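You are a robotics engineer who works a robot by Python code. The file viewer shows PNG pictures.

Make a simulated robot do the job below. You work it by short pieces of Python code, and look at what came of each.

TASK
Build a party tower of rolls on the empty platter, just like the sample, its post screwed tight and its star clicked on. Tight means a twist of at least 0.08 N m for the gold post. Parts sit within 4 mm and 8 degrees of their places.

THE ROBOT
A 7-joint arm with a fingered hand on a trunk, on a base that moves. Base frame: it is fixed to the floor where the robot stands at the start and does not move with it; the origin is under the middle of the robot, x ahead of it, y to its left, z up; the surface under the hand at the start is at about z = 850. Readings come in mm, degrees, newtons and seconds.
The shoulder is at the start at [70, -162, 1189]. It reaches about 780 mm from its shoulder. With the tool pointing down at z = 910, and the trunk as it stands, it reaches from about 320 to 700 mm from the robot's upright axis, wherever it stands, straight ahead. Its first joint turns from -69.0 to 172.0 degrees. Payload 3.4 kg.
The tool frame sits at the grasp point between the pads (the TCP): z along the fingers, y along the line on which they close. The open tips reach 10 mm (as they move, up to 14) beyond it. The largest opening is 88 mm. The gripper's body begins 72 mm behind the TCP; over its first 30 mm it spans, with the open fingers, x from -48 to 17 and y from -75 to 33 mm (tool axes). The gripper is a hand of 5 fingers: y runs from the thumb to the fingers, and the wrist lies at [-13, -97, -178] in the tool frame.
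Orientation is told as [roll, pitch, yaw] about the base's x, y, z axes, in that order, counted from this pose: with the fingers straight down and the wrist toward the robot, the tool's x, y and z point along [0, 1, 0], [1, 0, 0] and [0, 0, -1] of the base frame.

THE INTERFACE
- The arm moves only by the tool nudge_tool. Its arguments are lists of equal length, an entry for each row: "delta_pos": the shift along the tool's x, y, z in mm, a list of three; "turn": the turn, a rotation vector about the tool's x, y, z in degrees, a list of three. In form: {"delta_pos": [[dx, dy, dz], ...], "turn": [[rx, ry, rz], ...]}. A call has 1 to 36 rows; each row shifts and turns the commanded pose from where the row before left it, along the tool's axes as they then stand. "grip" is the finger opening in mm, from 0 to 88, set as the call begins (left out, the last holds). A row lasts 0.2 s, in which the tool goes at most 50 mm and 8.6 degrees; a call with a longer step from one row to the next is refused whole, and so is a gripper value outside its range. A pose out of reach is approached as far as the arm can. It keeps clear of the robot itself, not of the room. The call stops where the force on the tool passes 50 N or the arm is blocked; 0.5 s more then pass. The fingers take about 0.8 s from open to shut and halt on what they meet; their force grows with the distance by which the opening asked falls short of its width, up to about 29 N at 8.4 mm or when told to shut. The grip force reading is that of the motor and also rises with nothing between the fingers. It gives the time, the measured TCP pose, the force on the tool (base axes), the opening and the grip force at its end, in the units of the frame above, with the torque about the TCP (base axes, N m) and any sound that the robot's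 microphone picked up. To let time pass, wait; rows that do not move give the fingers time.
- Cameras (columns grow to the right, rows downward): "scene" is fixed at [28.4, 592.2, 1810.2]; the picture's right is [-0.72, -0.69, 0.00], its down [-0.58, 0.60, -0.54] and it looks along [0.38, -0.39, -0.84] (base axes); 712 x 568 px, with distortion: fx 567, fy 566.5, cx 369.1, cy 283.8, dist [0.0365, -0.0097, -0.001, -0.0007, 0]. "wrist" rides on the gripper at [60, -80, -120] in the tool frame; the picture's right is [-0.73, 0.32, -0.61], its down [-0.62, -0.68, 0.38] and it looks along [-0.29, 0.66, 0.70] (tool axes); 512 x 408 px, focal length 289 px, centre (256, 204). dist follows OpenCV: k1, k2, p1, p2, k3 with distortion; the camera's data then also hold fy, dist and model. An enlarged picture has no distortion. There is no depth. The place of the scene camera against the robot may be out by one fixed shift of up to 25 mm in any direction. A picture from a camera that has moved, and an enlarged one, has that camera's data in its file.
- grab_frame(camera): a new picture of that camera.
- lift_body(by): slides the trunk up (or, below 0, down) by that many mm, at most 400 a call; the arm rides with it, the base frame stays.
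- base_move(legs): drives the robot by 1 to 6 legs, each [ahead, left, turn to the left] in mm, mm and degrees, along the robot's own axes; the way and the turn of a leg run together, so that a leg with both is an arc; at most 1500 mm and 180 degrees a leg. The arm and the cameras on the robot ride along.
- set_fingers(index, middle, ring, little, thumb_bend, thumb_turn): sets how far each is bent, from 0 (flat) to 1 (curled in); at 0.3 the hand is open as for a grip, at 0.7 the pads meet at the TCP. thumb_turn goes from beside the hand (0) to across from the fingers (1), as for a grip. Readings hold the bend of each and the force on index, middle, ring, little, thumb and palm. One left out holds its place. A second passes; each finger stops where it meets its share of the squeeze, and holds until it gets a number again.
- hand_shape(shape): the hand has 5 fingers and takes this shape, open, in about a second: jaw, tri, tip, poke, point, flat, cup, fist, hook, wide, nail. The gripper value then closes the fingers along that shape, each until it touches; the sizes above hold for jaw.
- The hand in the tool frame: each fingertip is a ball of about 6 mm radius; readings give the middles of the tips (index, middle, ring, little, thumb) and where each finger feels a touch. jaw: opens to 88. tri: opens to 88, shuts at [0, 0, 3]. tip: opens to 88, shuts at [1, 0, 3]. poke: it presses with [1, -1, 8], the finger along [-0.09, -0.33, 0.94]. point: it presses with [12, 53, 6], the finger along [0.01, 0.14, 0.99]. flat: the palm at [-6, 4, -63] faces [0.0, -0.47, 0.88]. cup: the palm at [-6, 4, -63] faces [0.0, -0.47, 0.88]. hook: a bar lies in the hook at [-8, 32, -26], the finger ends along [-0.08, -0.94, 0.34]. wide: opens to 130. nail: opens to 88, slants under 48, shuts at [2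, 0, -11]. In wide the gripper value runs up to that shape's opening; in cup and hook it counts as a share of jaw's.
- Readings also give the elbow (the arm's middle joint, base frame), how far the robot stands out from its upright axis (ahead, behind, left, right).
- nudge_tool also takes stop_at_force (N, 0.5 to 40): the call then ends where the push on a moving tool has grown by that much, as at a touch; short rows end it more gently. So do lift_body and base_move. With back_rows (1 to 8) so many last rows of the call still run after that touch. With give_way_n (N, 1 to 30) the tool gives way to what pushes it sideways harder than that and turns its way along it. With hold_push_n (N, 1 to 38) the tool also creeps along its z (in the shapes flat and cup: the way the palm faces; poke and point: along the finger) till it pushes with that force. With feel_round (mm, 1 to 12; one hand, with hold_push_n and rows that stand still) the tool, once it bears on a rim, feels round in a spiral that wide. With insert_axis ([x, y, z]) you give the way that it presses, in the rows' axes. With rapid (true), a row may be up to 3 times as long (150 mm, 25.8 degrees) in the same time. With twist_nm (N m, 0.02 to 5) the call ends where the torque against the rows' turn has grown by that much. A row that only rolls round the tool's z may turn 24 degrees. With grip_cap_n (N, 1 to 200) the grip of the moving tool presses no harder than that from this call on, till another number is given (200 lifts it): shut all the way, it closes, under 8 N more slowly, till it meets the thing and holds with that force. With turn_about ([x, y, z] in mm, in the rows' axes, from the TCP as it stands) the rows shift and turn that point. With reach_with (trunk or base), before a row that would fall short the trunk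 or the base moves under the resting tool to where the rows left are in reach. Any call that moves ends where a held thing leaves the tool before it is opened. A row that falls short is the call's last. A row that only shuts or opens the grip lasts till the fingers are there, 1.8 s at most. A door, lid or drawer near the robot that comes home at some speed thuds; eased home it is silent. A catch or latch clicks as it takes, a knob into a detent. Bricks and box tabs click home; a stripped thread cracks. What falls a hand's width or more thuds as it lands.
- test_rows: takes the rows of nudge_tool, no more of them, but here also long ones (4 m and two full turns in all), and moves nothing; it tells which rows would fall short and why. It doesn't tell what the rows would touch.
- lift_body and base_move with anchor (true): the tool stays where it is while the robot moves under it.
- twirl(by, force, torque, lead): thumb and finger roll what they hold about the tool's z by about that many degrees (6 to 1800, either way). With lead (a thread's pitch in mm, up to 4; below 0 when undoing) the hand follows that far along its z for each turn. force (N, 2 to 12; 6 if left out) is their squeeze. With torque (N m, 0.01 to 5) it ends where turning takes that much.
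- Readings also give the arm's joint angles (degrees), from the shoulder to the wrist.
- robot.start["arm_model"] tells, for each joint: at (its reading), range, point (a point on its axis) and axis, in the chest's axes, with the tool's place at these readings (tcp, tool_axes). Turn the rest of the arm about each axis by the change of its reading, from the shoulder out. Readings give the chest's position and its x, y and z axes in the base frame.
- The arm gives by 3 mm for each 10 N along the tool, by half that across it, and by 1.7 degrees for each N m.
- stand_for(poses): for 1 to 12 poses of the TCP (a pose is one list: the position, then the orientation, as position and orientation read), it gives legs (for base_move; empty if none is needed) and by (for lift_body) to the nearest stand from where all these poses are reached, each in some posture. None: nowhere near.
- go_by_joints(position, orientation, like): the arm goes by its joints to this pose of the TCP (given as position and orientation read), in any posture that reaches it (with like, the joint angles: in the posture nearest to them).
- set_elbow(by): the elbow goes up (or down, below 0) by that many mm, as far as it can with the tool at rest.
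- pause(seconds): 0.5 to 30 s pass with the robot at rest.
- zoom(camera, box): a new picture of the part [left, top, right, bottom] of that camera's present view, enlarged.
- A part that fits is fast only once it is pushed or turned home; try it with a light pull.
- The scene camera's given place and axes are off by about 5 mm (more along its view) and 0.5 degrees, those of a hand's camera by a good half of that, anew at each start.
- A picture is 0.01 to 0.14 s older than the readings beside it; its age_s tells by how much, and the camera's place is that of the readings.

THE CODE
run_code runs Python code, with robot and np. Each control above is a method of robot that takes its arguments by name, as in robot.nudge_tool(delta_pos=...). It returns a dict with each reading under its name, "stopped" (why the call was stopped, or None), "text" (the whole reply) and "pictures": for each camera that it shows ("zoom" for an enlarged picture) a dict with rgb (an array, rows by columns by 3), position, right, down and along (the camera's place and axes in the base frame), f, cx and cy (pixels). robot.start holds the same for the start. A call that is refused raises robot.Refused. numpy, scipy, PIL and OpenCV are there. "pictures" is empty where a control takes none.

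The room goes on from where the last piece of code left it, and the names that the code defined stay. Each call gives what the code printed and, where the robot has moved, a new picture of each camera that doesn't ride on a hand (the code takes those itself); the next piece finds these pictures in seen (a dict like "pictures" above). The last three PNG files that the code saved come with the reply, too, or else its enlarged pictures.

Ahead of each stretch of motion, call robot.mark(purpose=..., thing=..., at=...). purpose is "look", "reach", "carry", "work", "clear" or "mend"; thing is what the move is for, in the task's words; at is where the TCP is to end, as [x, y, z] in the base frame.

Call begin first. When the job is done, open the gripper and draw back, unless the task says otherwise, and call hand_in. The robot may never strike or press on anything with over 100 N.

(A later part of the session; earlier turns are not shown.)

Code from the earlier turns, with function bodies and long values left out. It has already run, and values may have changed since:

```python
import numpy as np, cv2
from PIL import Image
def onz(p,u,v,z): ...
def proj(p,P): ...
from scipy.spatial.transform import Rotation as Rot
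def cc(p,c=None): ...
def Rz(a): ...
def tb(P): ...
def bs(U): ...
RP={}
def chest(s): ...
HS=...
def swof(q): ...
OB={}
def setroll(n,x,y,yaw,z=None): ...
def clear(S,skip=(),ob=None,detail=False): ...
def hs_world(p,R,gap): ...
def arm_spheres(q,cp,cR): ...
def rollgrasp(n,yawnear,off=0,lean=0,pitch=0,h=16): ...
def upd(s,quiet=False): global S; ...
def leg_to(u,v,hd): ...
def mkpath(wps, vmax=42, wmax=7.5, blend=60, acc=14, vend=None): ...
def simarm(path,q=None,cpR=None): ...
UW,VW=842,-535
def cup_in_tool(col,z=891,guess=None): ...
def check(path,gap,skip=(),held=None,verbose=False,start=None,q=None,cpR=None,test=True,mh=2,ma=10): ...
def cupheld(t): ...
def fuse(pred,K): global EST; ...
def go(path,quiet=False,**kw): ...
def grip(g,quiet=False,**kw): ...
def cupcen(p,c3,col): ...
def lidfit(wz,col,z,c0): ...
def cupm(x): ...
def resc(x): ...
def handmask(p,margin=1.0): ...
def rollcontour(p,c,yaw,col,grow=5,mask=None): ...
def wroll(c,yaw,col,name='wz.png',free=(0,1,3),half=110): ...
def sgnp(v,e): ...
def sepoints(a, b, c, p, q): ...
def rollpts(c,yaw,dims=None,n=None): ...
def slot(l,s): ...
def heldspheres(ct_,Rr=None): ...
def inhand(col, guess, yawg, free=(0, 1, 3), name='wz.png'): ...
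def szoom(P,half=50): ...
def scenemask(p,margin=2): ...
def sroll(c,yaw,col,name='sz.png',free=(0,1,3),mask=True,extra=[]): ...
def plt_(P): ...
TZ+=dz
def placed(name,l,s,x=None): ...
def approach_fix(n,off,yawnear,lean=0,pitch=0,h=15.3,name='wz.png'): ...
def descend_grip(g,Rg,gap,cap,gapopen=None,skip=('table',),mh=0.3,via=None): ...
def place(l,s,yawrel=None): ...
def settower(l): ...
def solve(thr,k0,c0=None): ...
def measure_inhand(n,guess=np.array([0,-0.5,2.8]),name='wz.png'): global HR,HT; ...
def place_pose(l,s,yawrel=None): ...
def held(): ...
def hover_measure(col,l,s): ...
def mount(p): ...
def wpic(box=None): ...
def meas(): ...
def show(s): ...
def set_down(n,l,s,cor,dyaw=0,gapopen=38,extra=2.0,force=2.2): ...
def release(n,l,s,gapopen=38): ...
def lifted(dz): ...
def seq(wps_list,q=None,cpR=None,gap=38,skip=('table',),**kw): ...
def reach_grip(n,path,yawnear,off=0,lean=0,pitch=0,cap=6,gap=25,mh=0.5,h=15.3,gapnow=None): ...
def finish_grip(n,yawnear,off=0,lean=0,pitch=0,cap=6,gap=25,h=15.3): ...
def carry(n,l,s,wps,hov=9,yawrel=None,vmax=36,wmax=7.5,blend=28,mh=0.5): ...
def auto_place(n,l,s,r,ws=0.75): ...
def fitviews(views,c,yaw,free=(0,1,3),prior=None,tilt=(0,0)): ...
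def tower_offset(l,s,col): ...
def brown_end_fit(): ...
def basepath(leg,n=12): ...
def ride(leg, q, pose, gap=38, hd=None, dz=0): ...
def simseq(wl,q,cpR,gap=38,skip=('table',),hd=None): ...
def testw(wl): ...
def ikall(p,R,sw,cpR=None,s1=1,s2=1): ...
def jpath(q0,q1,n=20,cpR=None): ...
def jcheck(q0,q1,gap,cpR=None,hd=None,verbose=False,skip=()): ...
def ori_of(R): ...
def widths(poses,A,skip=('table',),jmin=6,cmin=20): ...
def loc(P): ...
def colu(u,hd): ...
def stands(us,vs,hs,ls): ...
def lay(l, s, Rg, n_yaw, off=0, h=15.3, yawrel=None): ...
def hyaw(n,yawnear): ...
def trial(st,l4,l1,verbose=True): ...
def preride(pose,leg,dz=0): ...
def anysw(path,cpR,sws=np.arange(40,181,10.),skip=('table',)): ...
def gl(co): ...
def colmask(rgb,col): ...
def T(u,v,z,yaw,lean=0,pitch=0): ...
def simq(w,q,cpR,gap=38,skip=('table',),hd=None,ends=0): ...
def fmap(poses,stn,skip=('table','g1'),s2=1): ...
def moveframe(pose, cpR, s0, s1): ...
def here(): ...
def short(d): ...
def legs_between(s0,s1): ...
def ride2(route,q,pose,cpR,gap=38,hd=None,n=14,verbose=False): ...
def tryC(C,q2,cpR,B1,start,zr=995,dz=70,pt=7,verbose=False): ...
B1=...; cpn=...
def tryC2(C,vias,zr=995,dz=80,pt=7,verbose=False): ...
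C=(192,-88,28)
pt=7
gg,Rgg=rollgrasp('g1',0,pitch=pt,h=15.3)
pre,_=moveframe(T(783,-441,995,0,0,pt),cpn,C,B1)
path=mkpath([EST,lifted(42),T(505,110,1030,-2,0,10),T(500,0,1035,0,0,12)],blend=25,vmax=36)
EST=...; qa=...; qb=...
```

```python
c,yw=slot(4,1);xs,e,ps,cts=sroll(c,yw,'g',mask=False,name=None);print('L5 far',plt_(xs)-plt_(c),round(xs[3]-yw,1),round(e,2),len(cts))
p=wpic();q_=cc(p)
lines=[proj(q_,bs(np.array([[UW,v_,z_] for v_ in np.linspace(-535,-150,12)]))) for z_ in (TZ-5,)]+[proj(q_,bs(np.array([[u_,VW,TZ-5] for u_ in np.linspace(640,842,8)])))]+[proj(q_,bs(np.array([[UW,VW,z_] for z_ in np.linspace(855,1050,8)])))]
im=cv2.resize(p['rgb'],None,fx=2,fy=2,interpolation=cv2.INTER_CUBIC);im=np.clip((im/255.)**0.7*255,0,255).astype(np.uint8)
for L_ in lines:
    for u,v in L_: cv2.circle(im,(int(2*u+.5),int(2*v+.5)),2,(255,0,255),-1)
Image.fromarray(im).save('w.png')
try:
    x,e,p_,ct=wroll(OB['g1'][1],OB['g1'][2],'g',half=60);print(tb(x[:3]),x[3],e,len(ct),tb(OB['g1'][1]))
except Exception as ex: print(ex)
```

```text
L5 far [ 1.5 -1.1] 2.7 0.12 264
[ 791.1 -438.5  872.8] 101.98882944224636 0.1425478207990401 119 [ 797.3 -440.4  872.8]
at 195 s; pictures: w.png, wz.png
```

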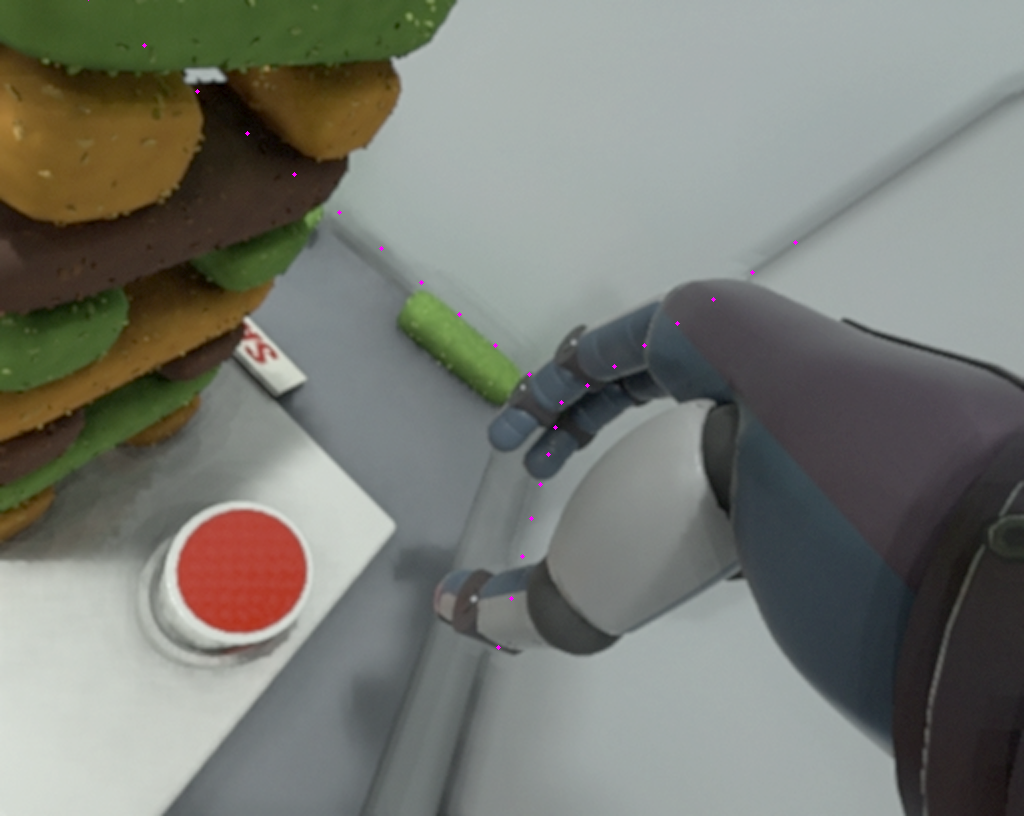

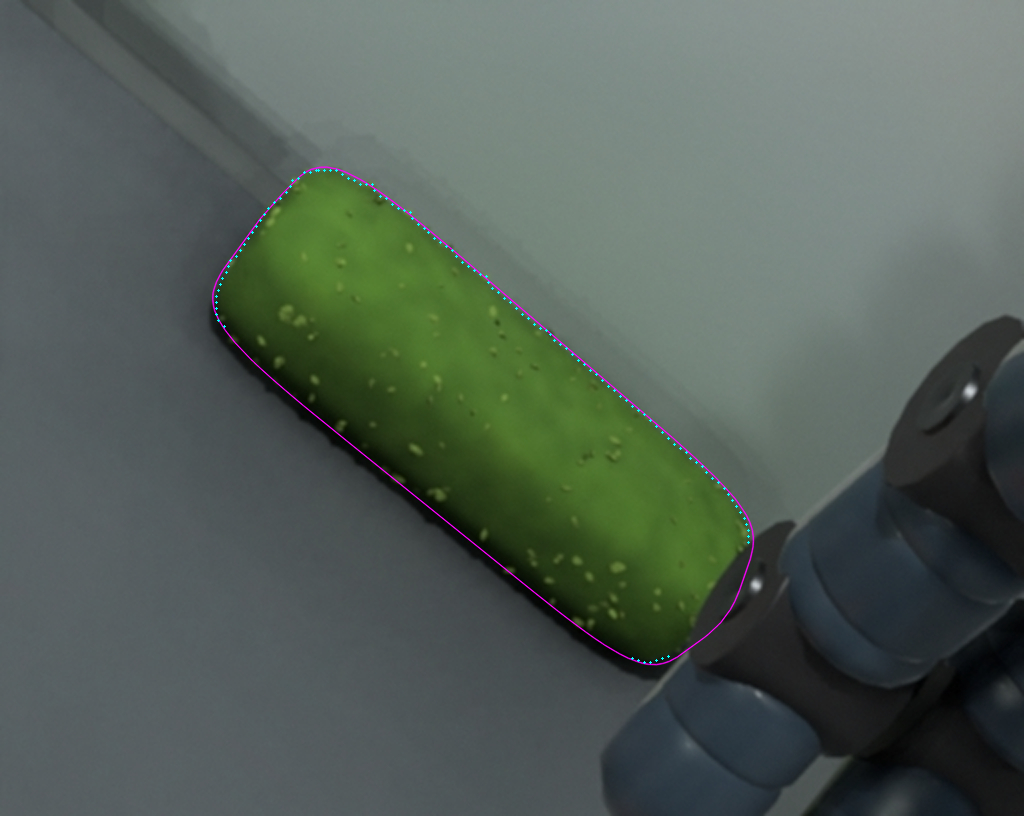

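```python
def stand_for_hand(u,v,hd):
    s0=here();off=Rz(hd-s0[2])[:2,:2]@(tb(EST[0])[:2]-np.array(s0[:2]));return (u-off[0],v-off[1],hd)
C2=stand_for_hand(778,-440,27.5);print(C2)
w,wb,ps,cC=ride2([here(),C2],np.array(S['joint angles']),EST,chest(S),n=8,verbose=True);print(w,wb)
if w[0]>18 and wb>30:
    upd(robot.base_move(legs=[leg_to(*C2)]));EST=meas();print(here())
    x,e,p_,ct=wroll(OB['g1'][1]-bs([4,0,0]),OB['g1'][2],'g',half=80);print(tb(x[:3]),x[3],e,len(ct),tb(OB['g1'][1]))
```

```text
(np.float64(193.90229474279033), np.float64(-86.19642509693773), 27.5)
[ 41. -70.  26.] [ 618.9 -434.2  994.1] [(40.3, 'rightwall', 0), (46.6, 'sample', 7), (75.7, 'sred', 25)]
[ 63. -72.  27.] [ 641.7 -435.2  994.1] [(37.2, 'sample', 8), (39.0, 'rightwall', 0), (60.8, 'sstar', 8)]
[ 85. -75.  27.] [ 664.4 -436.2  994.1] [(32.5, 'sample', 8), (37.7, 'rightwall', 0), (44.0, 'sstar', 8)]
[107. -77.  27.] [ 687.1 -437.1  994.1] [(30.2, 'sample', 8), (31.6, 'sstar', 8), (36.5, 'rightwall', 0)]
[129. -80.  27.] [ 709.8 -437.9  994.1] [(26.0, 'sstar', 8), (28.0, 'sample', 8), (35.4, 'rightwall', 0)]
[150. -82.  27.] [ 732.5 -438.6  994.1] [(26.0, 'sample', 8), (27.9, 'sstar', 8), (34.3, 'rightwall', 0)]
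[172. -84.  27.] [ 755.3 -439.4  994.1] [(24.4, 'sample', 8), (33.3, 'rightwall', 0), (38.7, 'sstar', 8)]
[194. -86.  28.] [ 778.  -440.   994.1] [(25.7, 'farwall', 12), (29.9, 'sample', 8), (32.3, 'rightwall', 0)]
(24.4, 'sample', 8) 75
t 197.5 stop  | pos [853.7, -271.2, 995.1] tb [ 779.4 -441.4  995.1] ori [0.2, -7.1, 11.6] | F [0.4, 0.1, -0.6] gap 38.1 ff [0.1, 0.0, 0.0] False | q [-18, 49, 21, 72, 53, -33, 0] sw 112 cz 1428.7
(np.float64(192.5703086264455), np.float64(-93.92739874773248), 27.6)
[ 793.  -438.4  872.8] 101.67780658443576 0.1322331880849914 270 [ 797.3 -440.4  872.8]
at 197 s; pictures: scene, wz.png
```

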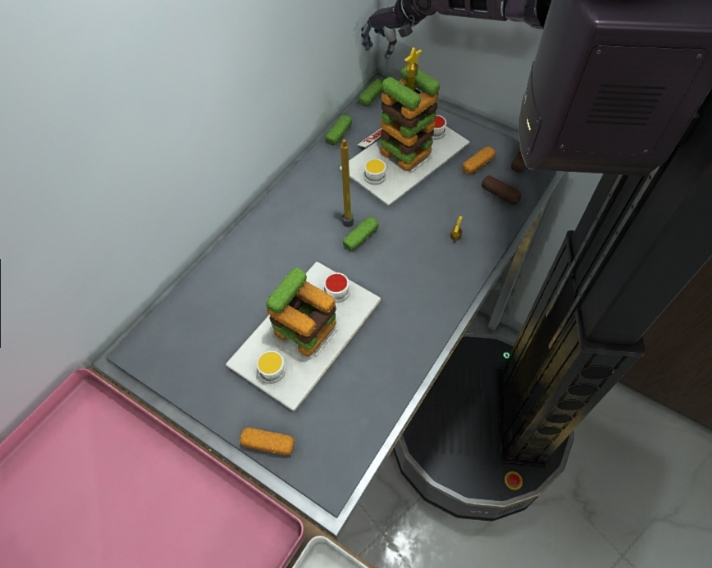

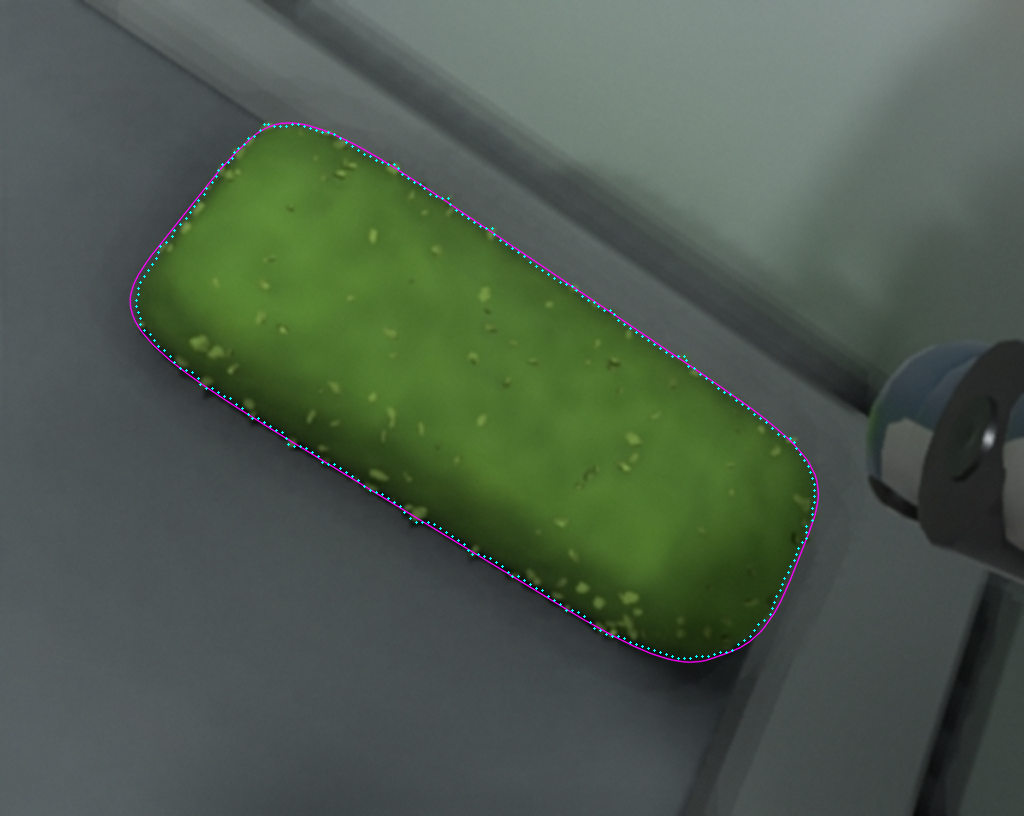

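```python
q_=cc(p_)
for nm,pts in dict(mat=[(80,0),(262,118)],edge=[(240,0),(550,205),(865,412)],gapfar=[(305,0),(600,180),(880,370)]).items():
    print(nm,[[tb(onz(q_,u/2,v/2,z_))[:2].round(1).tolist() for u,v in pts] for z_ in (TZ,TZ-4)])
x=fitviews([(p_,ct)],x[:3],x[3],(0,1,2,3));print(tb(x[0][:3]),x[1])
p=wpic();Image.fromarray(np.clip((cv2.resize(p['rgb'],None,fx=2,fy=2,interpolation=cv2.INTER_CUBIC)/255.)**0.7*255,0,255).astype(np.uint8)).save('w.png')
```

```text
mat [[[813.9, -366.5], [814.2, -394.0]], [[816.0, -366.2], [816.3, -394.2]]]
edge [[[826.9, -381.9], [827.7, -434.2], [828.8, -494.2]], [[829.2, -381.9], [830.1, -435.0], [831.2, -496.1]]]
gapfar [[[832.6, -388.7], [835.8, -438.8], [836.5, -494.0]], [[835.0, -388.8], [838.3, -439.7], [838.9, -495.8]]]
[ 793.5 -438.7  871.9] 0.12608021086655052
at 197 s; pictures: w.png
```

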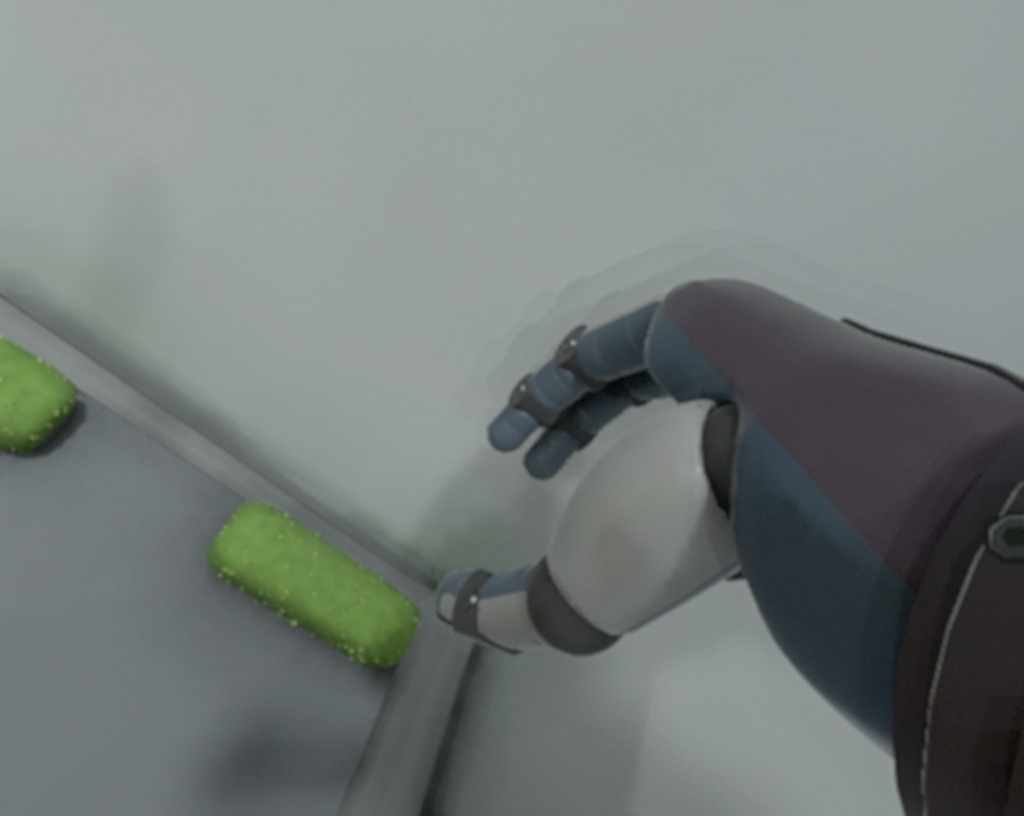

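```python
UW=838.5
xg=bs([793.2,-438.6,872.8]);setroll('g1',xg[0],xg[1],101.7)
qn=np.array(S['joint angles']);cpn=chest(S);ws_=[]
for dz in (0,20,40,60,80):
    Sx=np.vstack([hs_world(EST[0]-[0,0,dz],EST[1],38),arm_spheres(qn,cpn[0]-[0,0,dz],cpn[1])]);ws_.append(clear(Sx)[0]);print(dz,clear(Sx,detail=True))
if min(ws_)>8:
    upd(robot.lift_body(by=-80));EST=meas()
    x,e,p_,ct=wroll(OB['g1'][1],OB['g1'][2],'g',half=100);print(tb(x[:3]),x[3],e,len(ct),tb(OB['g1'][1]))
    p=wpic();Image.fromarray(np.clip((cv2.resize(p['rgb'],None,fx=2,fy=2,interpolation=cv2.INTER_CUBIC)/255.)**0.7*255,0,255).astype(np.uint8)).save('w.png')
```

```text
0 [(20.8, 'farwall', 12), (30.2, 'rightwall', 0), (31.8, 'sample', 8), (57.1, 'sstar', 8)]
20 [(17.7, 'sample', 8), (20.8, 'farwall', 12), (30.2, 'rightwall', 0), (58.1, 'sstar', 8)]
40 [(10.5, 'sample', 8), (20.8, 'farwall', 12), (30.2, 'rightwall', 0), (61.9, 'spost', 8)]
60 [(10.4, 'sample', 8), (20.8, 'farwall', 12), (30.2, 'rightwall', 0), (42.2, 'g1', 14)]
80 [(10.4, 'sample', 8), (20.8, 'farwall', 12), (22.3, 'g1', 14), (30.2, 'rightwall', 0)]
t 199.1 stop  | pos [854.8, -271.5, 915.0] tb [ 780.4 -441.9  915. ] ori [0.2, -7.1, 11.6] | F [-0.5, 0.0, -0.5] gap 38.1 ff [0.0, 0.0, 0.1] False | q [-18, 49, 21, 72, 53, -33, 0] sw 111 cz 1348.4
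[ 793.  -438.1  872.8] 101.76873266549957 0.20705273920400522 189 [ 793.2 -438.6  872.8]
at 199 s; pictures: scene, wz.png, w.png
```

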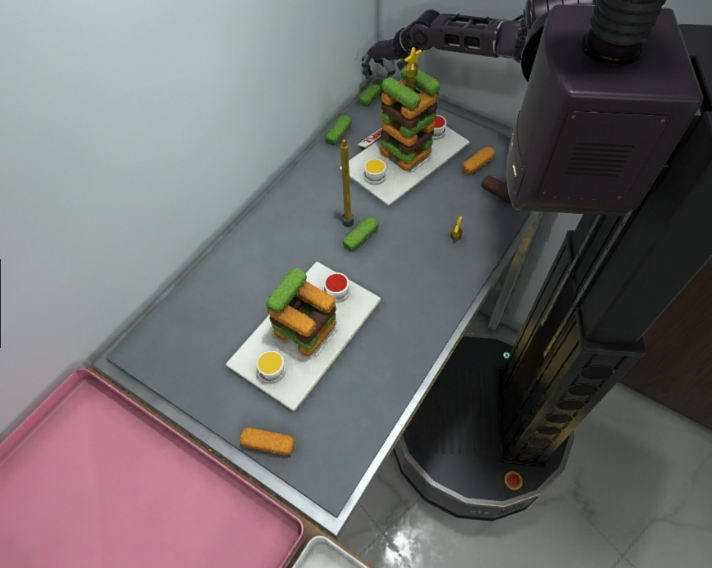

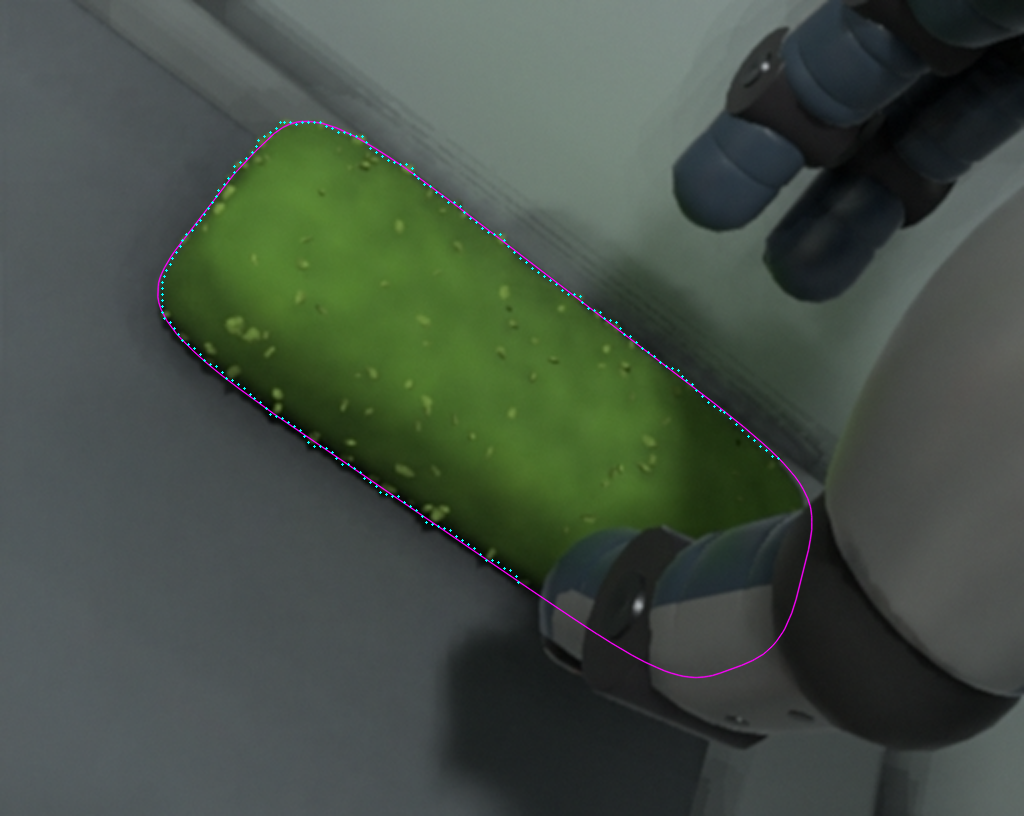

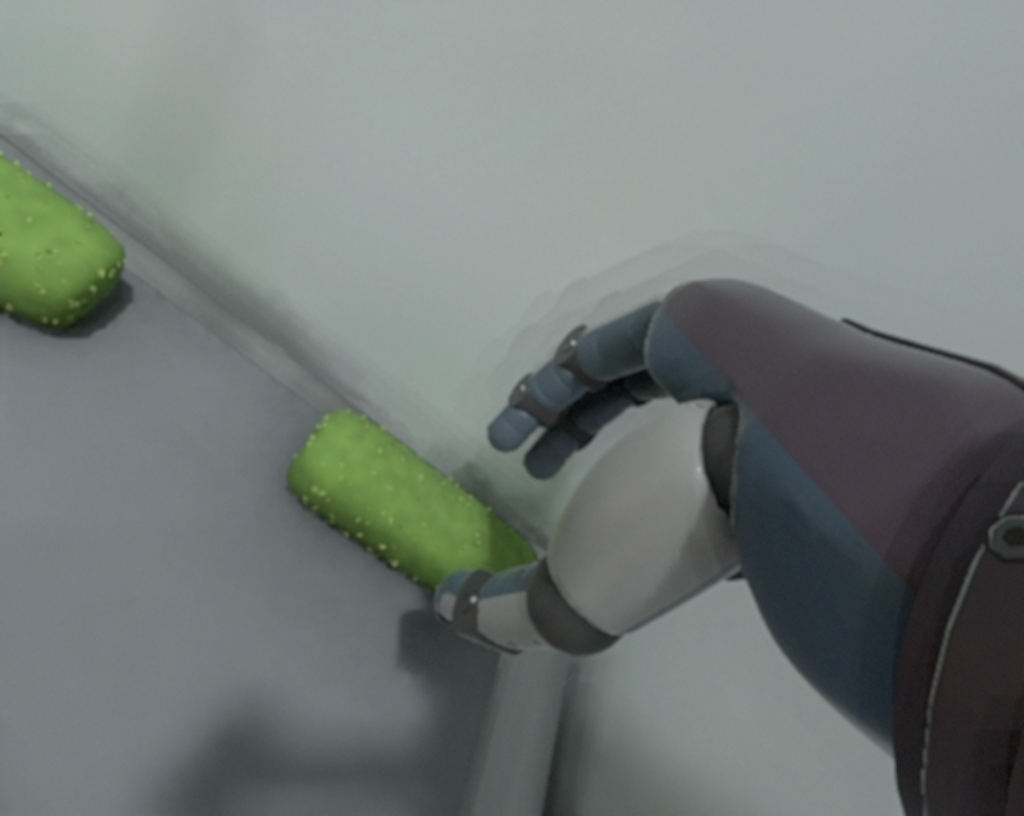

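```python
xg=bs([792.6,-438.3,872.8]);setroll('g1',xg[0],xg[1],101.75)
gg,Rgg=rollgrasp('g1',0,pitch=8,h=15.3)
path=mkpath([EST,(gg+[0,0,25],Rgg),(gg,Rgg)],vmax=5,acc=5,blend=6,vend=4)
if check(path,38,skip=('table',),mh=0.5):
    go(path,stop_at_force=3.5)
    if not S['stopped'] and np.linalg.norm(meas()[0]-gg)<3.5:
        grip(25,grip_cap_n=6)
        if S['finger forces'][4]>3: measure_inhand('g1',(OB['g1'][1]-EST[0])@EST[1]*[1,0,1]+[0,-.5,0]);OB.pop('g1')
```

```text
10 rows; hand (-2.0, 'g1', 25, 8) arm (38.3, 'rightwall', 0, 0) held  ikerr 0.1 margins [49. 49.] q end [ -7.  48.  12.  57.  61. -26. -13.] sw 114
   NOT OK
at 199 s; pictures: scene
```

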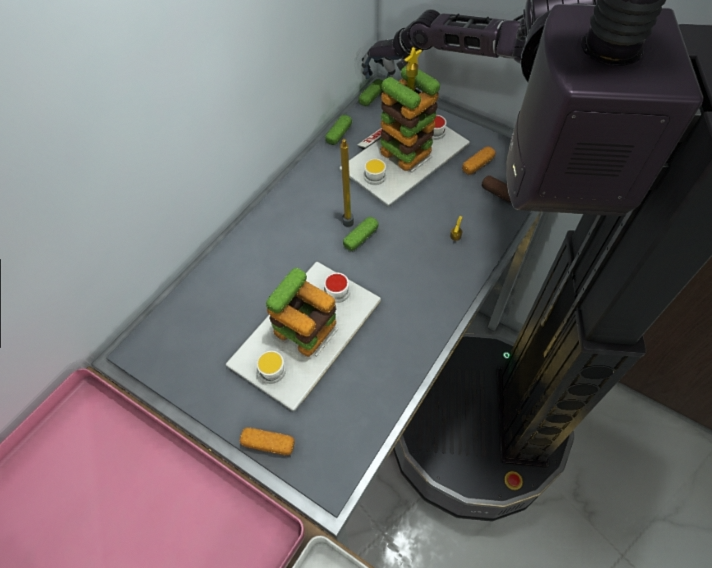

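```python
print(RP['g1'],tb(gg),tb(OB['g1'][1]),OB['g1'][2],ori_of(Rgg))
for p,R in path: print(tb(p),clear(hs_world(p,R,38),('table',),detail=True)[:2],tb(hs_world(p,R,38)[25,:3]))
```

```text
[ 871.  -266.5  101.9] [ 797.3 -440.4  875.6] [ 792.6 -438.3  872.8] 101.75 [ 0.  -8.  11.9]
[ 783.3 -441.3  912.1] [(12.7, 'sample', 8), (17.1, 'farwall', 12)] [ 758.8 -441.2  906.9]
[ 787.1 -441.   909. ] [(13.5, 'farwall', 12), (15.2, 'sample', 8)] [ 762.6 -440.9  903.8]
[ 790.9 -440.8  905.9] [(9.8, 'farwall', 12), (15.5, 'g1', 25)] [ 766.4 -440.7  900.6]
[ 794.4 -440.5  902.7] [(6.4, 'farwall', 12), (10.7, 'g1', 25)] [ 769.9 -440.5  897.3]
[ 796.6 -440.4  898.8] [(4.3, 'farwall', 12), (6.3, 'g1', 25)] [ 772.1 -440.4  893.4]
[ 797.3 -440.4  894.2] [(2.4, 'g1', 25), (3.7, 'farwall', 12)] [ 772.8 -440.4  888.8]
[ 797.3 -440.4  889.3] [(-0.4, 'g1', 25), (3.7, 'farwall', 12)] [ 772.8 -440.4  883.9]
[ 797.3 -440.4  884.4] [(-1.9, 'g1', 25), (3.7, 'farwall', 12)] [ 772.8 -440.4  879. ]
[ 797.3 -440.4  879.5] [(-2.0, 'g1', 25), (3.7, 'farwall', 12)] [ 772.8 -440.4  874.1]
[ 797.3 -440.4  875.6] [(-2.0, 'g1', 25), (3.7, 'farwall', 12)] [ 772.8 -440.4  870.1]
at 199 s; pictures: none, as the robot has not moved
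```

```python
RP['g1']=np.array([xg[0],xg[1],101.75])
gg,Rgg=rollgrasp('g1',0,pitch=8,h=15.3)
path=mkpath([EST,(gg+[0,0,25],Rgg),(gg,Rgg)],vmax=5,acc=5,blend=6,vend=4)
if check(path,38,skip=('table',),mh=0.5):
    go(path,stop_at_force=3.5)
    if not S['stopped'] and np.linalg.norm(meas()[0]-gg)<3.5:
        grip(25,grip_cap_n=6)
        if S['finger forces'][4]>3: measure_inhand('g1',(OB['g1'][1]-EST[0])@EST[1]*[1,0,1]+[0,-.5,0]);OB.pop('g1')
```

```text
10 rows; hand (2.7, 'g1', 25, 7) arm (38.7, 'rightwall', 0, 0) held  ikerr 0.1 margins [49. 49.] q end [ -9.  47.  13.  59.  59. -26. -10.] sw 113
t 201.5 stop  | pos [867.2, -265.4, 875.9] tb [ 793.8 -438.5  875.9] ori [0.1, -7.9, 11.7] | F [-0.3, 0.1, 0.9] gap 38.1 ff [0.0, 0.7, 0.0] False | q [-9, 47, 13, 60, 58, -26, -9] sw 114 cz 1348.4
    touch [None, [-8.2, 52.0, -28.5], None, None, None]
   err [0.9 0.2 0.1] [0.06, 0.16, -0.05]
t 202.8 stop  | pos [867.1, -265.5, 875.8] tb [ 793.7 -438.6  875.8] ori [0.1, -7.8, 11.7] | F [0.3, -0.1, -0.2] gap 28.9 ff [2.7, 2.0, 4.8] False | q [-9, 47, 13, 60, 58, -27, -9] sw 114 cz 1348.4
    mean force [0.19, 0.08, 0.06]
    touch [[7.0, 15.6, 2.5], [-8.5, 16.2, 2.2], None, None, [0.4, -14.7, 2.9]]
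in hand [-0.9 -0.1  2.7] yaw -0.5 e 0.19 111
at 203 s; pictures: scene, wz.png
```

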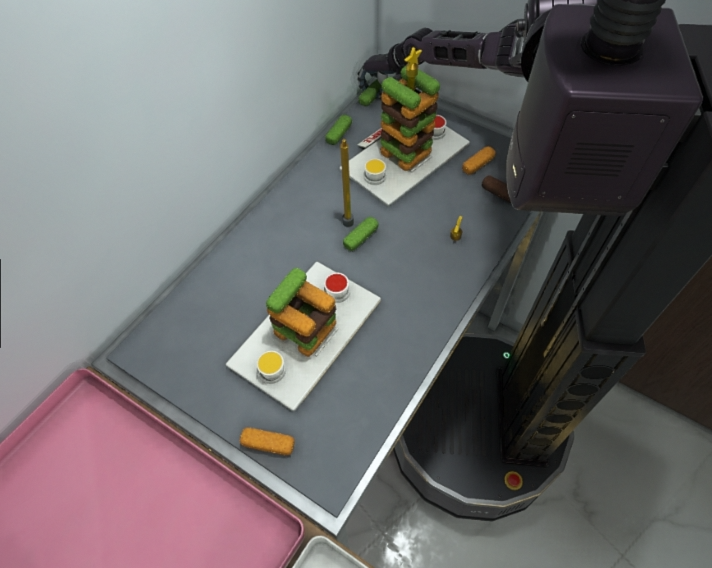

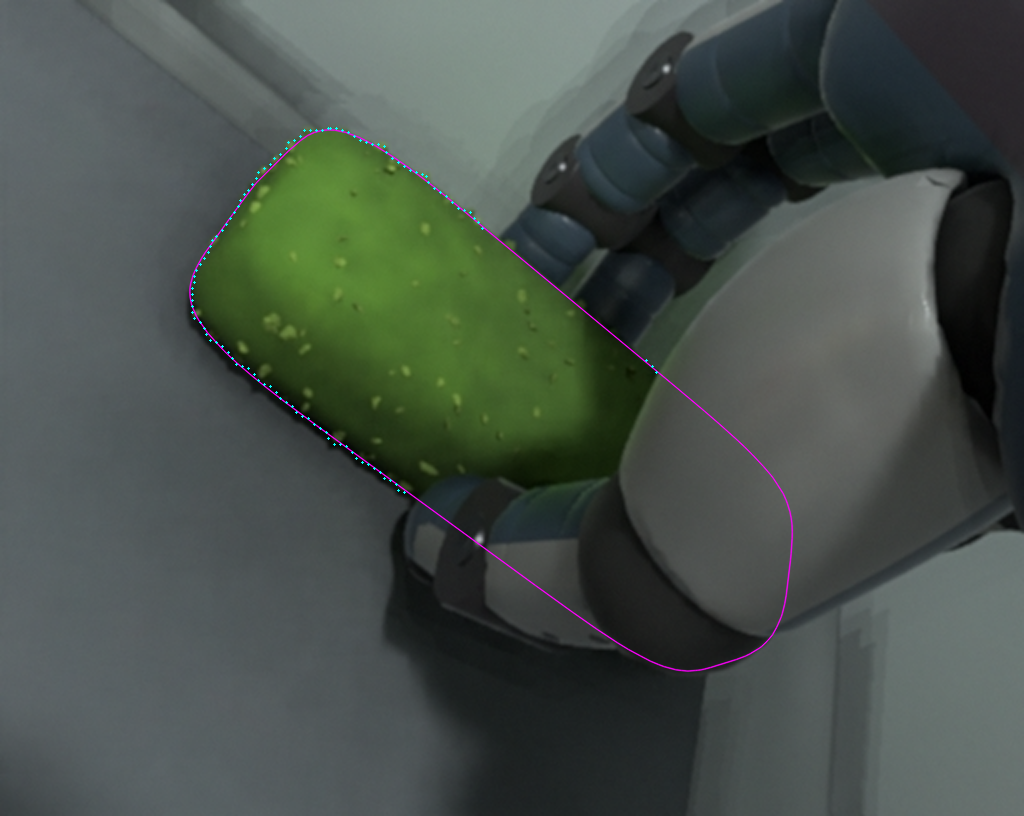

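```python
UW=841
def hand_spheres(gap,shape='tri'):
    t=gap/2+6;kn=max(t+5,44+(gap-38)*0.2);S_=[list(h) for h in HS[:9]]
    for x,dz in((7,3),(-7,4)):
        S_+=[[x,t,dz,6.5],[x,t+(kn-t)*0.36,dz-13,7.5],[x+(2 if x>0 else -2),t+(kn-t)*0.7,dz-23,7.5],[x+(2 if x>0 else -2),kn,-30,8],[x+(2 if x>0 else -2),(kn+24)/2,-50,9]]
    S_+=[[-22,-5,-42,7],[-24,8,-32,8],[-26,22,-36,9],[-32,-9,-46,7],[-36,4,-40,8],[-39,16,-46,9]]
    S_+=[[0,-t,2,6.5],[0,-t-1,-13,8.5],[0,-(t+1)*0.75-0.25*36,-33,10],[0,-(t+1)*0.35-0.65*36,-60,17]]
    return np.array(S_,float)
AS=stands(range(-120,81,20),range(-80,171,25),range(0,71,10),[262])
p5n,R5n=place_pose(4,-1)
def both(p,R,dz=45): return [(p,R),(p+[0,0,dz],R)]
gb3,Rb3=rollgrasp('b3',84,h=15.3);gb2,Rb2=rollgrasp('b2',0,h=15.3);go6,Ro6=rollgrasp('o6',-15,pitch=6,h=15.3)
P_={'L5n':both(p5n,R5n,35),'b3':both(gb3,Rb3,80),'b2':both(gb2,Rb2,80),'L6':both(*place(5,1),35)+both(*place(5,-1),35),'o6':both(go6,Ro6,80),'L7f':both(*lay(6,1,Ro6,hyaw('o6',-15)),35),'L7n':both(*lay(6,-1,Ro6,hyaw('o6',-15)),35)}
WD={k:widths(v,AS,skip=('table','b2','b3','o6')).min(1) for k,v in P_.items()}
M_=np.array(list(WD.values())).T;print(list(WD))
for cols in ([0,1,2,3,4,5],[0,1,2,3]):
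    scr=M_[:,cols].min(1)*10+M_[:,cols].mean(1)
    for i in np.argsort(-scr)[:14]: print(AS[i],M_[i])
    print()
```

```text
['L5n', 'b3', 'b2', 'L6', 'o6', 'L7f', 'L7n']
[  0.  20.  20. 262.] [ 6  6 17 11 16  6  2]
[-20.  -5.  30. 262.] [ 6  8 15 11 16  6  3]
[ 20. -30.  20. 262.] [ 6  7 12 12 17  6  2]
[  0.  -5.  20. 262.] [ 6  6 13 11 16  8  3]
[-20. -80.  40. 262.] [ 6  8 10 12 17  7  3]
[-40. -30.  40. 262.] [ 6  8 12 11 16  7  3]
[  0. -55.  30. 262.] [ 6  7 11 12 17  6  2]
[-20. -30.  30. 262.] [ 6  7 11 11 16  8  3]
[ 20.  20.  10. 262.] [ 5  6 14 11 16  7  3]
[-20. -55.  40. 262.] [ 5  7 10 11 17  6  2]
[-40. -55.  50. 262.] [ 5  6 10 10 12  6  2]
[ 20.  -5.  20. 262.] [ 4  6 13 12 17  5  2]
[  0. -30.  30. 262.] [ 4  7 11 12 17  5  2]
[ 20.  20.  20. 262.] [ 4  6 15 11 16  4  2]

[  0.  20.  20. 262.] [ 6  6 17 11 16  6  2]
[-20.  -5.  30. 262.] [ 6  8 15 11 16  6  3]
[ 20. -30.  20. 262.] [ 6  7 12 12 17  6  2]
[-40. -30.  40. 262.] [ 6  8 12 11 16  7  3]
[-20. -80.  40. 262.] [ 6  8 10 12 17  7  3]
[  0.  -5.  20. 262.] [ 6  6 13 11 16  8  3]
[  0. -55.  30. 262.] [ 6  7 11 12 17  6  2]
[-20. -30.  30. 262.] [ 6  7 11 11 16  8  3]
[ 20.  20.  10. 262.] [ 5  6 14 11 16  7  3]
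[-20. -55.  40. 262.] [ 5  7 10 11 17  6  2]
[-40. -55.  50. 262.] [ 5  6 10 10 12  6  2]
[ 20.  20.  20. 262.] [ 4  6 15 11 16  4  2]
[ 20.  -5.  20. 262.] [ 4  6 13 12 17  5  2]
[ 40.  -5.  10. 262.] [ 4  6 13 11 16  5  1]
at 203 s; pictures: none, as the robot has not moved
```

```python
qn=np.array(S['joint angles']);cpn=chest(S);s0=here()
out=T(786,-440,903,0,0,8);pth=mkpath([EST,(EST[0]+bs([-2,0,10]),EST[1]),out],vmax=12,acc=7,blend=6);qo=simarm(pth)[-1][0];print(qo)
DZ=105;outp=(out[0]+[0,0,DZ],out[1]);cpo=(cpn[0]+[0,0,DZ],cpn[1])
for dz in (0,30,60,105): print(dz,clear(np.vstack([hs_world(out[0]+[0,0,dz],out[1],29),arm_spheres(qo,cpn[0]+[0,0,dz],cpn[1])]),detail=True))
def pitched(pose,a): return (pose[0],pose[1]@Rot.from_euler('x',-a,degrees=True).as_matrix())
def up_(pose,dz,a=0): return pitched((pose[0]+[0,0,dz],pose[1]),a)
def runB2(B2,verbose=True):
    ps,cp_=moveframe(outp,cpo,s0,B2);q=qo;o=[]
    G3=(gb3,Rb3);G2=(gb2,Rb2);O6=(go6,Ro6);L5=(p5n,R5n);La=place(5,1);Lb=place(5,-1);L7=lay(6,1,Ro6,hyaw('o6',-15))
    W_=[[ps,T(470,-150,1010,0,0,12),up_((p5n+bs([-15,-70,0]),R5n),32,6),up_(L5,14),L5],
        [L5,up_(L5,40,8),T(450,-100,1000,45,0,5),up_(G3,70),G3],
        [G3,up_(G3,80),T(470,0,1040,88),up_(La,32),La],
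        [La,up_(La,40),T(450,-100,1020,45),up_(G2,70),G2],
        [G2,up_(G2,80),T(460,-50,1040,60),up_(Lb,32),Lb],
        [Lb,up_(Lb,40),T(460,-100,1020,40),up_(O6,70),O6],
        [O6,up_(O6,80),T(480,-50,1060,-5,0,15),up_(L7,30,6),L7]]
    for w in W_:
        q,d=simq(w,q,cp_,skip=('table','b2','b3','o6'));o.append(d)
        if d['err']>1: break
    print(B2,tb(ps[0]).round())
    for d in o: print('    ',short(d))
for B2 in [(-20,-5,30),(0,-5,20),(-40,0,22),(-40,-30,30),(-10,20,18)]: runB2(B2)
```

```text
[-15.3  48.6  18.1  68.2  54.9 -29.9  -2.9]
0 [(9.4, 'farwall', 12), (12.6, 'sample', 8), (31.4, 'table', 25), (32.0, 'rightwall', 0)]
30 [(9.4, 'farwall', 12), (12.6, 'sample', 8), (32.0, 'rightwall', 0), (61.4, 'table', 25)]
60 [(9.4, 'farwall', 12), (13.8, 'sample', 8), (32.0, 'rightwall', 0), (63.3, 'spost', 8)]
105 [(9.4, 'farwall', 12), (32.0, 'rightwall', 0), (42.4, 'sample', 8), (59.3, 'sstar', 8)]
(-20, -5, 30) [ 587. -326. 1008.]
     (18, 0.3, [2.0, 27.0], (137.9, 'sample'), 25, [19, -21, 6, 69, -51, -52, 45], -153)
     (20, 0.1, [1.0, 26.0], (88.1, 'rightwall'), 66, [-9, 45, 4, 29, 107, -69, -133], 94)
     (21, 0.2, [13.0, 29.0], (87.6, 'rightwall'), 172, [47, 11, -35, 40, 64, -56, -58], 143)
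     (24, 0.3, [4.0, 35.0], (50.0, 'rightwall'), 174, [-28, 58, -37, 44, 55, 23, 42], 28)
     (23, 0.3, [0.0, 35.0], (49.6, 'rightwall'), 188, [40, 22, -38, 56, 68, -58, -54], 134)
     (21, 0.3, [20.0, 37.0], (117.1, 'rightwall'), 154, [-23, 35, 17, 57, 29, -11, 24], 102)
     (22, 0.3, [12.0, 15.0], (141.3, 'rightwall'), 39, [30, -11, -3, 66, -37, -63, 44], -170)
(0, -5, 20) [ 542. -427. 1008.]
     (20, 0.2, [0.0, 25.0], (84.6, 'rightwall'), 24, [19, -22, -11, 63, -51, -54, 52], -159)
     (20, 0.2, [0.0, 25.0], (75.3, 'rightwall'), 80, [-4, 48, -15, 41, 112, -63, -126], 87)
     (21, 0.3, [18.0, 26.0], (74.9, 'rightwall'), 155, [52, -1, -44, 29, 67, -53, -62], 143)
     (24, 0.3, [15.0, 26.0], (45.0, 'rightwall'), 156, [-22, 59, -35, 53, 49, 14, 36], 42)
     (23, 0.3, [12.0, 35.0], (44.8, 'rightwall'), 168, [45, 12, -47, 51, 68, -57, -54], 135)
     (21, 0.3, [21.0, 36.0], (99.4, 'rightwall'), 164, [-17, 35, 6, 62, 17, -15, 34], 106)
     (22, 0.2, [7.0, 14.0], (128.2, 'rightwall'), 62, [31, -16, -16, 59, -36, -64, 50], -175)
(-40, 0, 22) [ 517. -402. 1008.]
     (19, 0.3, [1.0, 27.0], (103.3, 'rightwall'), 62, [25, -22, -1, 56, -52, -50, 50], -157)
     (20, 4.7, [1.0, 13.0], (89.8, 'rightwall'), 97, [12, 43, -7, 15, 99, -72, -136], 108)
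(-40, -30, 30) [ 567. -351. 1008.]
     (18, 0.3, [3.0, 26.0], (122.6, 'rightwall'), 45, [27, -19, 4, 57, -53, -51, 52], -157)
     (20, 0.2, [3.0, 26.0], (84.6, 'rightwall'), 91, [-7, 44, 2, 33, 105, -67, -127], 97)
     (21, 7.6, [15.0, 26.0], (84.1, 'rightwall'), 172, [56, 3, -31, 17, 65, -51, -71], 150)
(-10, 20, 18) [ 517. -420. 1008.]
     (20, 0.2, [0.0, 27.0], (96.7, 'rightwall'), 40, [18, -23, -8, 65, -50, -52, 47], -157)
     (20, 0.2, [0.0, 18.0], (89.2, 'rightwall'), 85, [11, 44, -15, 20, 105, -72, -136], 100)
     (21, 0.3, [11.0, 25.0], (88.7, 'rightwall'), 155, [52, -2, -41, 27, 66, -55, -66], 145)
     (24, 0.2, [19.0, 24.0], (50.1, 'rightwall'), 157, [-6, 60, -58, 42, 47, 21, 47], 32)
     (23, 0.3, [0.0, 0.0], (49.7, 'rightwall'), 205, [75, 12, -131, 48, 164, -27, -81], 52)
     (21, 1.2, [0.0, 0.0], (112.0, 'rightwall'), 210, [38, 57, -127, 54, 139, 32, 3], 9)
at 203 s; pictures: none, as the robot has not moved
```

```python
gb3,Rb3=rollgrasp('b3',84,lean=13,h=15.3);gb2,Rb2=rollgrasp('b2',0,lean=10,h=15.3);go6,Ro6=rollgrasp('o6',-15,pitch=8,h=15.3)
HD=held()
def runB2(B2,verbose=True):
    w,wb,ps,cp_=ride2([s0,B2],qo,outp,cpo,gap=29,hd=HD,n=10);q=qo;o=[]
    G3=(gb3,Rb3);G2=(gb2,Rb2);O6=(go6,Ro6);L5=(p5n,R5n);La=lay(5,1,Rb3,hyaw('b3',84));Lb=lay(5,-1,Rb2,hyaw('b2',0));L7=lay(6,1,Ro6,hyaw('o6',-15))
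    W_=[[ps,T(470,-330,1010,-5,0,10),T(480,-50,1015,0,0,12),up_((p5n+bs([-10,-70,0]),R5n),32,6),up_(L5,14),L5],
        [L5,up_(L5,40,8),T(450,-100,1000,45,8,5),up_(G3,70),G3],
        [G3,up_(G3,80),T(470,0,1040,88,13),up_(La,32),La],
        [La,up_(La,40),T(450,-100,1020,45,12),up_(G2,70),G2],
        [G2,up_(G2,80),T(460,-50,1040,60,10),up_(Lb,32),Lb],
        [Lb,up_(Lb,40),T(460,-100,1020,40,5),up_(O6,70),O6],
        [O6,up_(O6,80),T(480,-50,1060,-5,0,15),up_(L7,30,6),L7]]
    for k,w_ in enumerate(W_):
        q,d=simq(w_,q,cp_,skip=('table','b2','b3','o6'));o.append(d)
        if d['err']>1: break
    print(B2,tb(ps[0]).round(),'ride',w,wb,'anysw',min(anysw([up_(G,dz) for G in (G3,G2,O6) for dz in (0,70,140)],cp_,np.arange(0,181,15.)),(999,))[:2])
    for d in o: print('    ',short(d))
for B2 in [(-40,0,22),(-55,-20,26),(-30,10,18),(-60,-40,30),(-50,30,20)]: runB2(B2)
```

```text
(-40, 0, 22) [ 517. -402. 1008.] ride (19.1, 'sstar', 8) 102 anysw (49.7, 'rightwall')
     (20, 0.2, [1.0, 26.0], (101.7, 'rightwall'), 67, [25, -21, -2, 56, -52, -50, 50], -157)
     (20, 0.2, [1.0, 27.0], (87.8, 'rightwall'), 98, [-7, 45, -5, 40, 114, -58, -138], 93)
     (21, 0.2, [24.0, 30.0], (87.2, 'rightwall'), 157, [49, 3, -42, 36, 57, -46, -62], 143)
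     (24, 0.2, [24.0, 30.0], (76.4, 'rightwall'), 159, [-23, 51, -12, 53, 48, -2, 13], 69)
     (23, 0.3, [22.0, 37.0], (76.3, 'rightwall'), 173, [45, 14, -44, 50, 63, -51, -58], 135)
     (21, 0.3, [25.0, 38.0], (123.5, 'rightwall'), 174, [-10, 37, 5, 52, 25, -10, 26], 109)
     (22, 0.2, [9.0, 17.0], (142.5, 'rightwall'), 82, [37, -14, -11, 51, -37, -57, 51], -176)
(-55, -20, 26) [ 529. -383. 1008.] ride (9.8, 'sample', 54) 102 anysw (39.0, 'rightwall')
     (19, 0.3, [4.0, 25.0], (109.3, 'rightwall'), 74, [30, -19, 0, 50, -52, -50, 54], -160)
     (20, 0.2, [4.0, 27.0], (78.6, 'rightwall'), 104, [-10, 45, -2, 42, 115, -56, -136], 93)
     (21, 0.2, [22.0, 24.0], (77.8, 'rightwall'), 163, [54, 1, -39, 24, 62, -43, -69], 145)
     (24, 0.2, [22.0, 29.0], (74.7, 'rightwall'), 164, [-27, 48, -3, 55, 39, -5, 19], 74)
     (23, 0.2, [20.0, 37.0], (72.5, 'rightwall'), 177, [47, 14, -44, 44, 66, -49, -61], 134)
     (21, 0.3, [28.0, 39.0], (110.6, 'rightwall'), 171, [-12, 36, 8, 53, 18, -11, 34], 110)
     (22, 0.2, [13.0, 18.0], (134.2, 'rightwall'), 98, [42, -10, -13, 44, -35, -56, 56], 179)
(-30, 10, 18) [ 497. -430. 1008.] ride (27.4, 'sstar', 8) 102 anysw (51.1, 'rightwall')
     (20, 0.3, [0.0, 26.0], (86.4, 'rightwall'), 65, [23, -23, -7, 57, -51, -51, 50], -158)
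     (20, 0.3, [0.0, 27.0], (88.1, 'rightwall'), 95, [-3, 46, -12, 39, 115, -58, -139], 92)
     (21, 0.2, [23.0, 30.0], (87.4, 'rightwall'), 152, [49, 0, -45, 38, 57, -46, -61], 142)
     (24, 0.2, [24.0, 30.0], (76.4, 'rightwall'), 154, [-18, 53, -18, 53, 47, -1, 15], 68)
     (23, 0.3, [25.0, 34.0], (76.3, 'rightwall'), 167, [45, 11, -48, 51, 63, -51, -58], 135)
     (21, 0.3, [25.0, 35.0], (124.0, 'rightwall'), 170, [-7, 38, 0, 52, 25, -10, 26], 108)
     (22, 0.2, [7.0, 17.0], (142.5, 'rightwall'), 85, [35, -16, -15, 52, -37, -58, 51], -176)
(-60, -40, 30) [ 547. -361. 1008.] ride (-13.7, 'sample', 54) 101 anysw (37.4, 'rightwall')
     (19, 0.3, [6.0, 25.0], (110.1, 'rightwall'), 71, [33, -17, 2, 47, -53, -50, 57], -161)
     (20, 0.2, [5.0, 27.0], (66.9, 'rightwall'), 106, [-16, 45, 2, 46, 116, -53, -134], 90)
     (21, 0.2, [13.0, 24.0], (65.5, 'rightwall'), 169, [57, 1, -36, 15, 65, -40, -75], 146)
     (24, 0.2, [19.0, 28.0], (66.0, 'rightwall'), 169, [-32, 44, 5, 59, 29, -7, 26], 77)
     (23, 0.3, [16.0, 36.0], (59.9, 'rightwall'), 182, [48, 16, -44, 42, 68, -47, -60], 132)
     (21, 0.3, [29.0, 40.0], (95.9, 'rightwall'), 163, [-15, 35, 12, 55, 10, -13, 43], 109)
     (22, 0.3, [11.0, 19.0], (118.0, 'rightwall'), 107, [44, -7, -14, 40, -33, -57, 60], 175)
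(-50, 30, 20) [ 492. -392. 1008.] ride (18.1, 'sstar', 8) 103 anysw (71.9, 'rightwall')
     (19, 0.2, [3.0, 26.0], (119.0, 'rightwall'), 82, [24, -19, -3, 59, -47, -50, 45], -160)
     (20, 5.3, [3.0, 13.0], (96.0, 'rightwall'), 102, [10, 44, -8, 15, 110, -68, -150], 103)
at 203 s; pictures: none, as the robot has not moved
```

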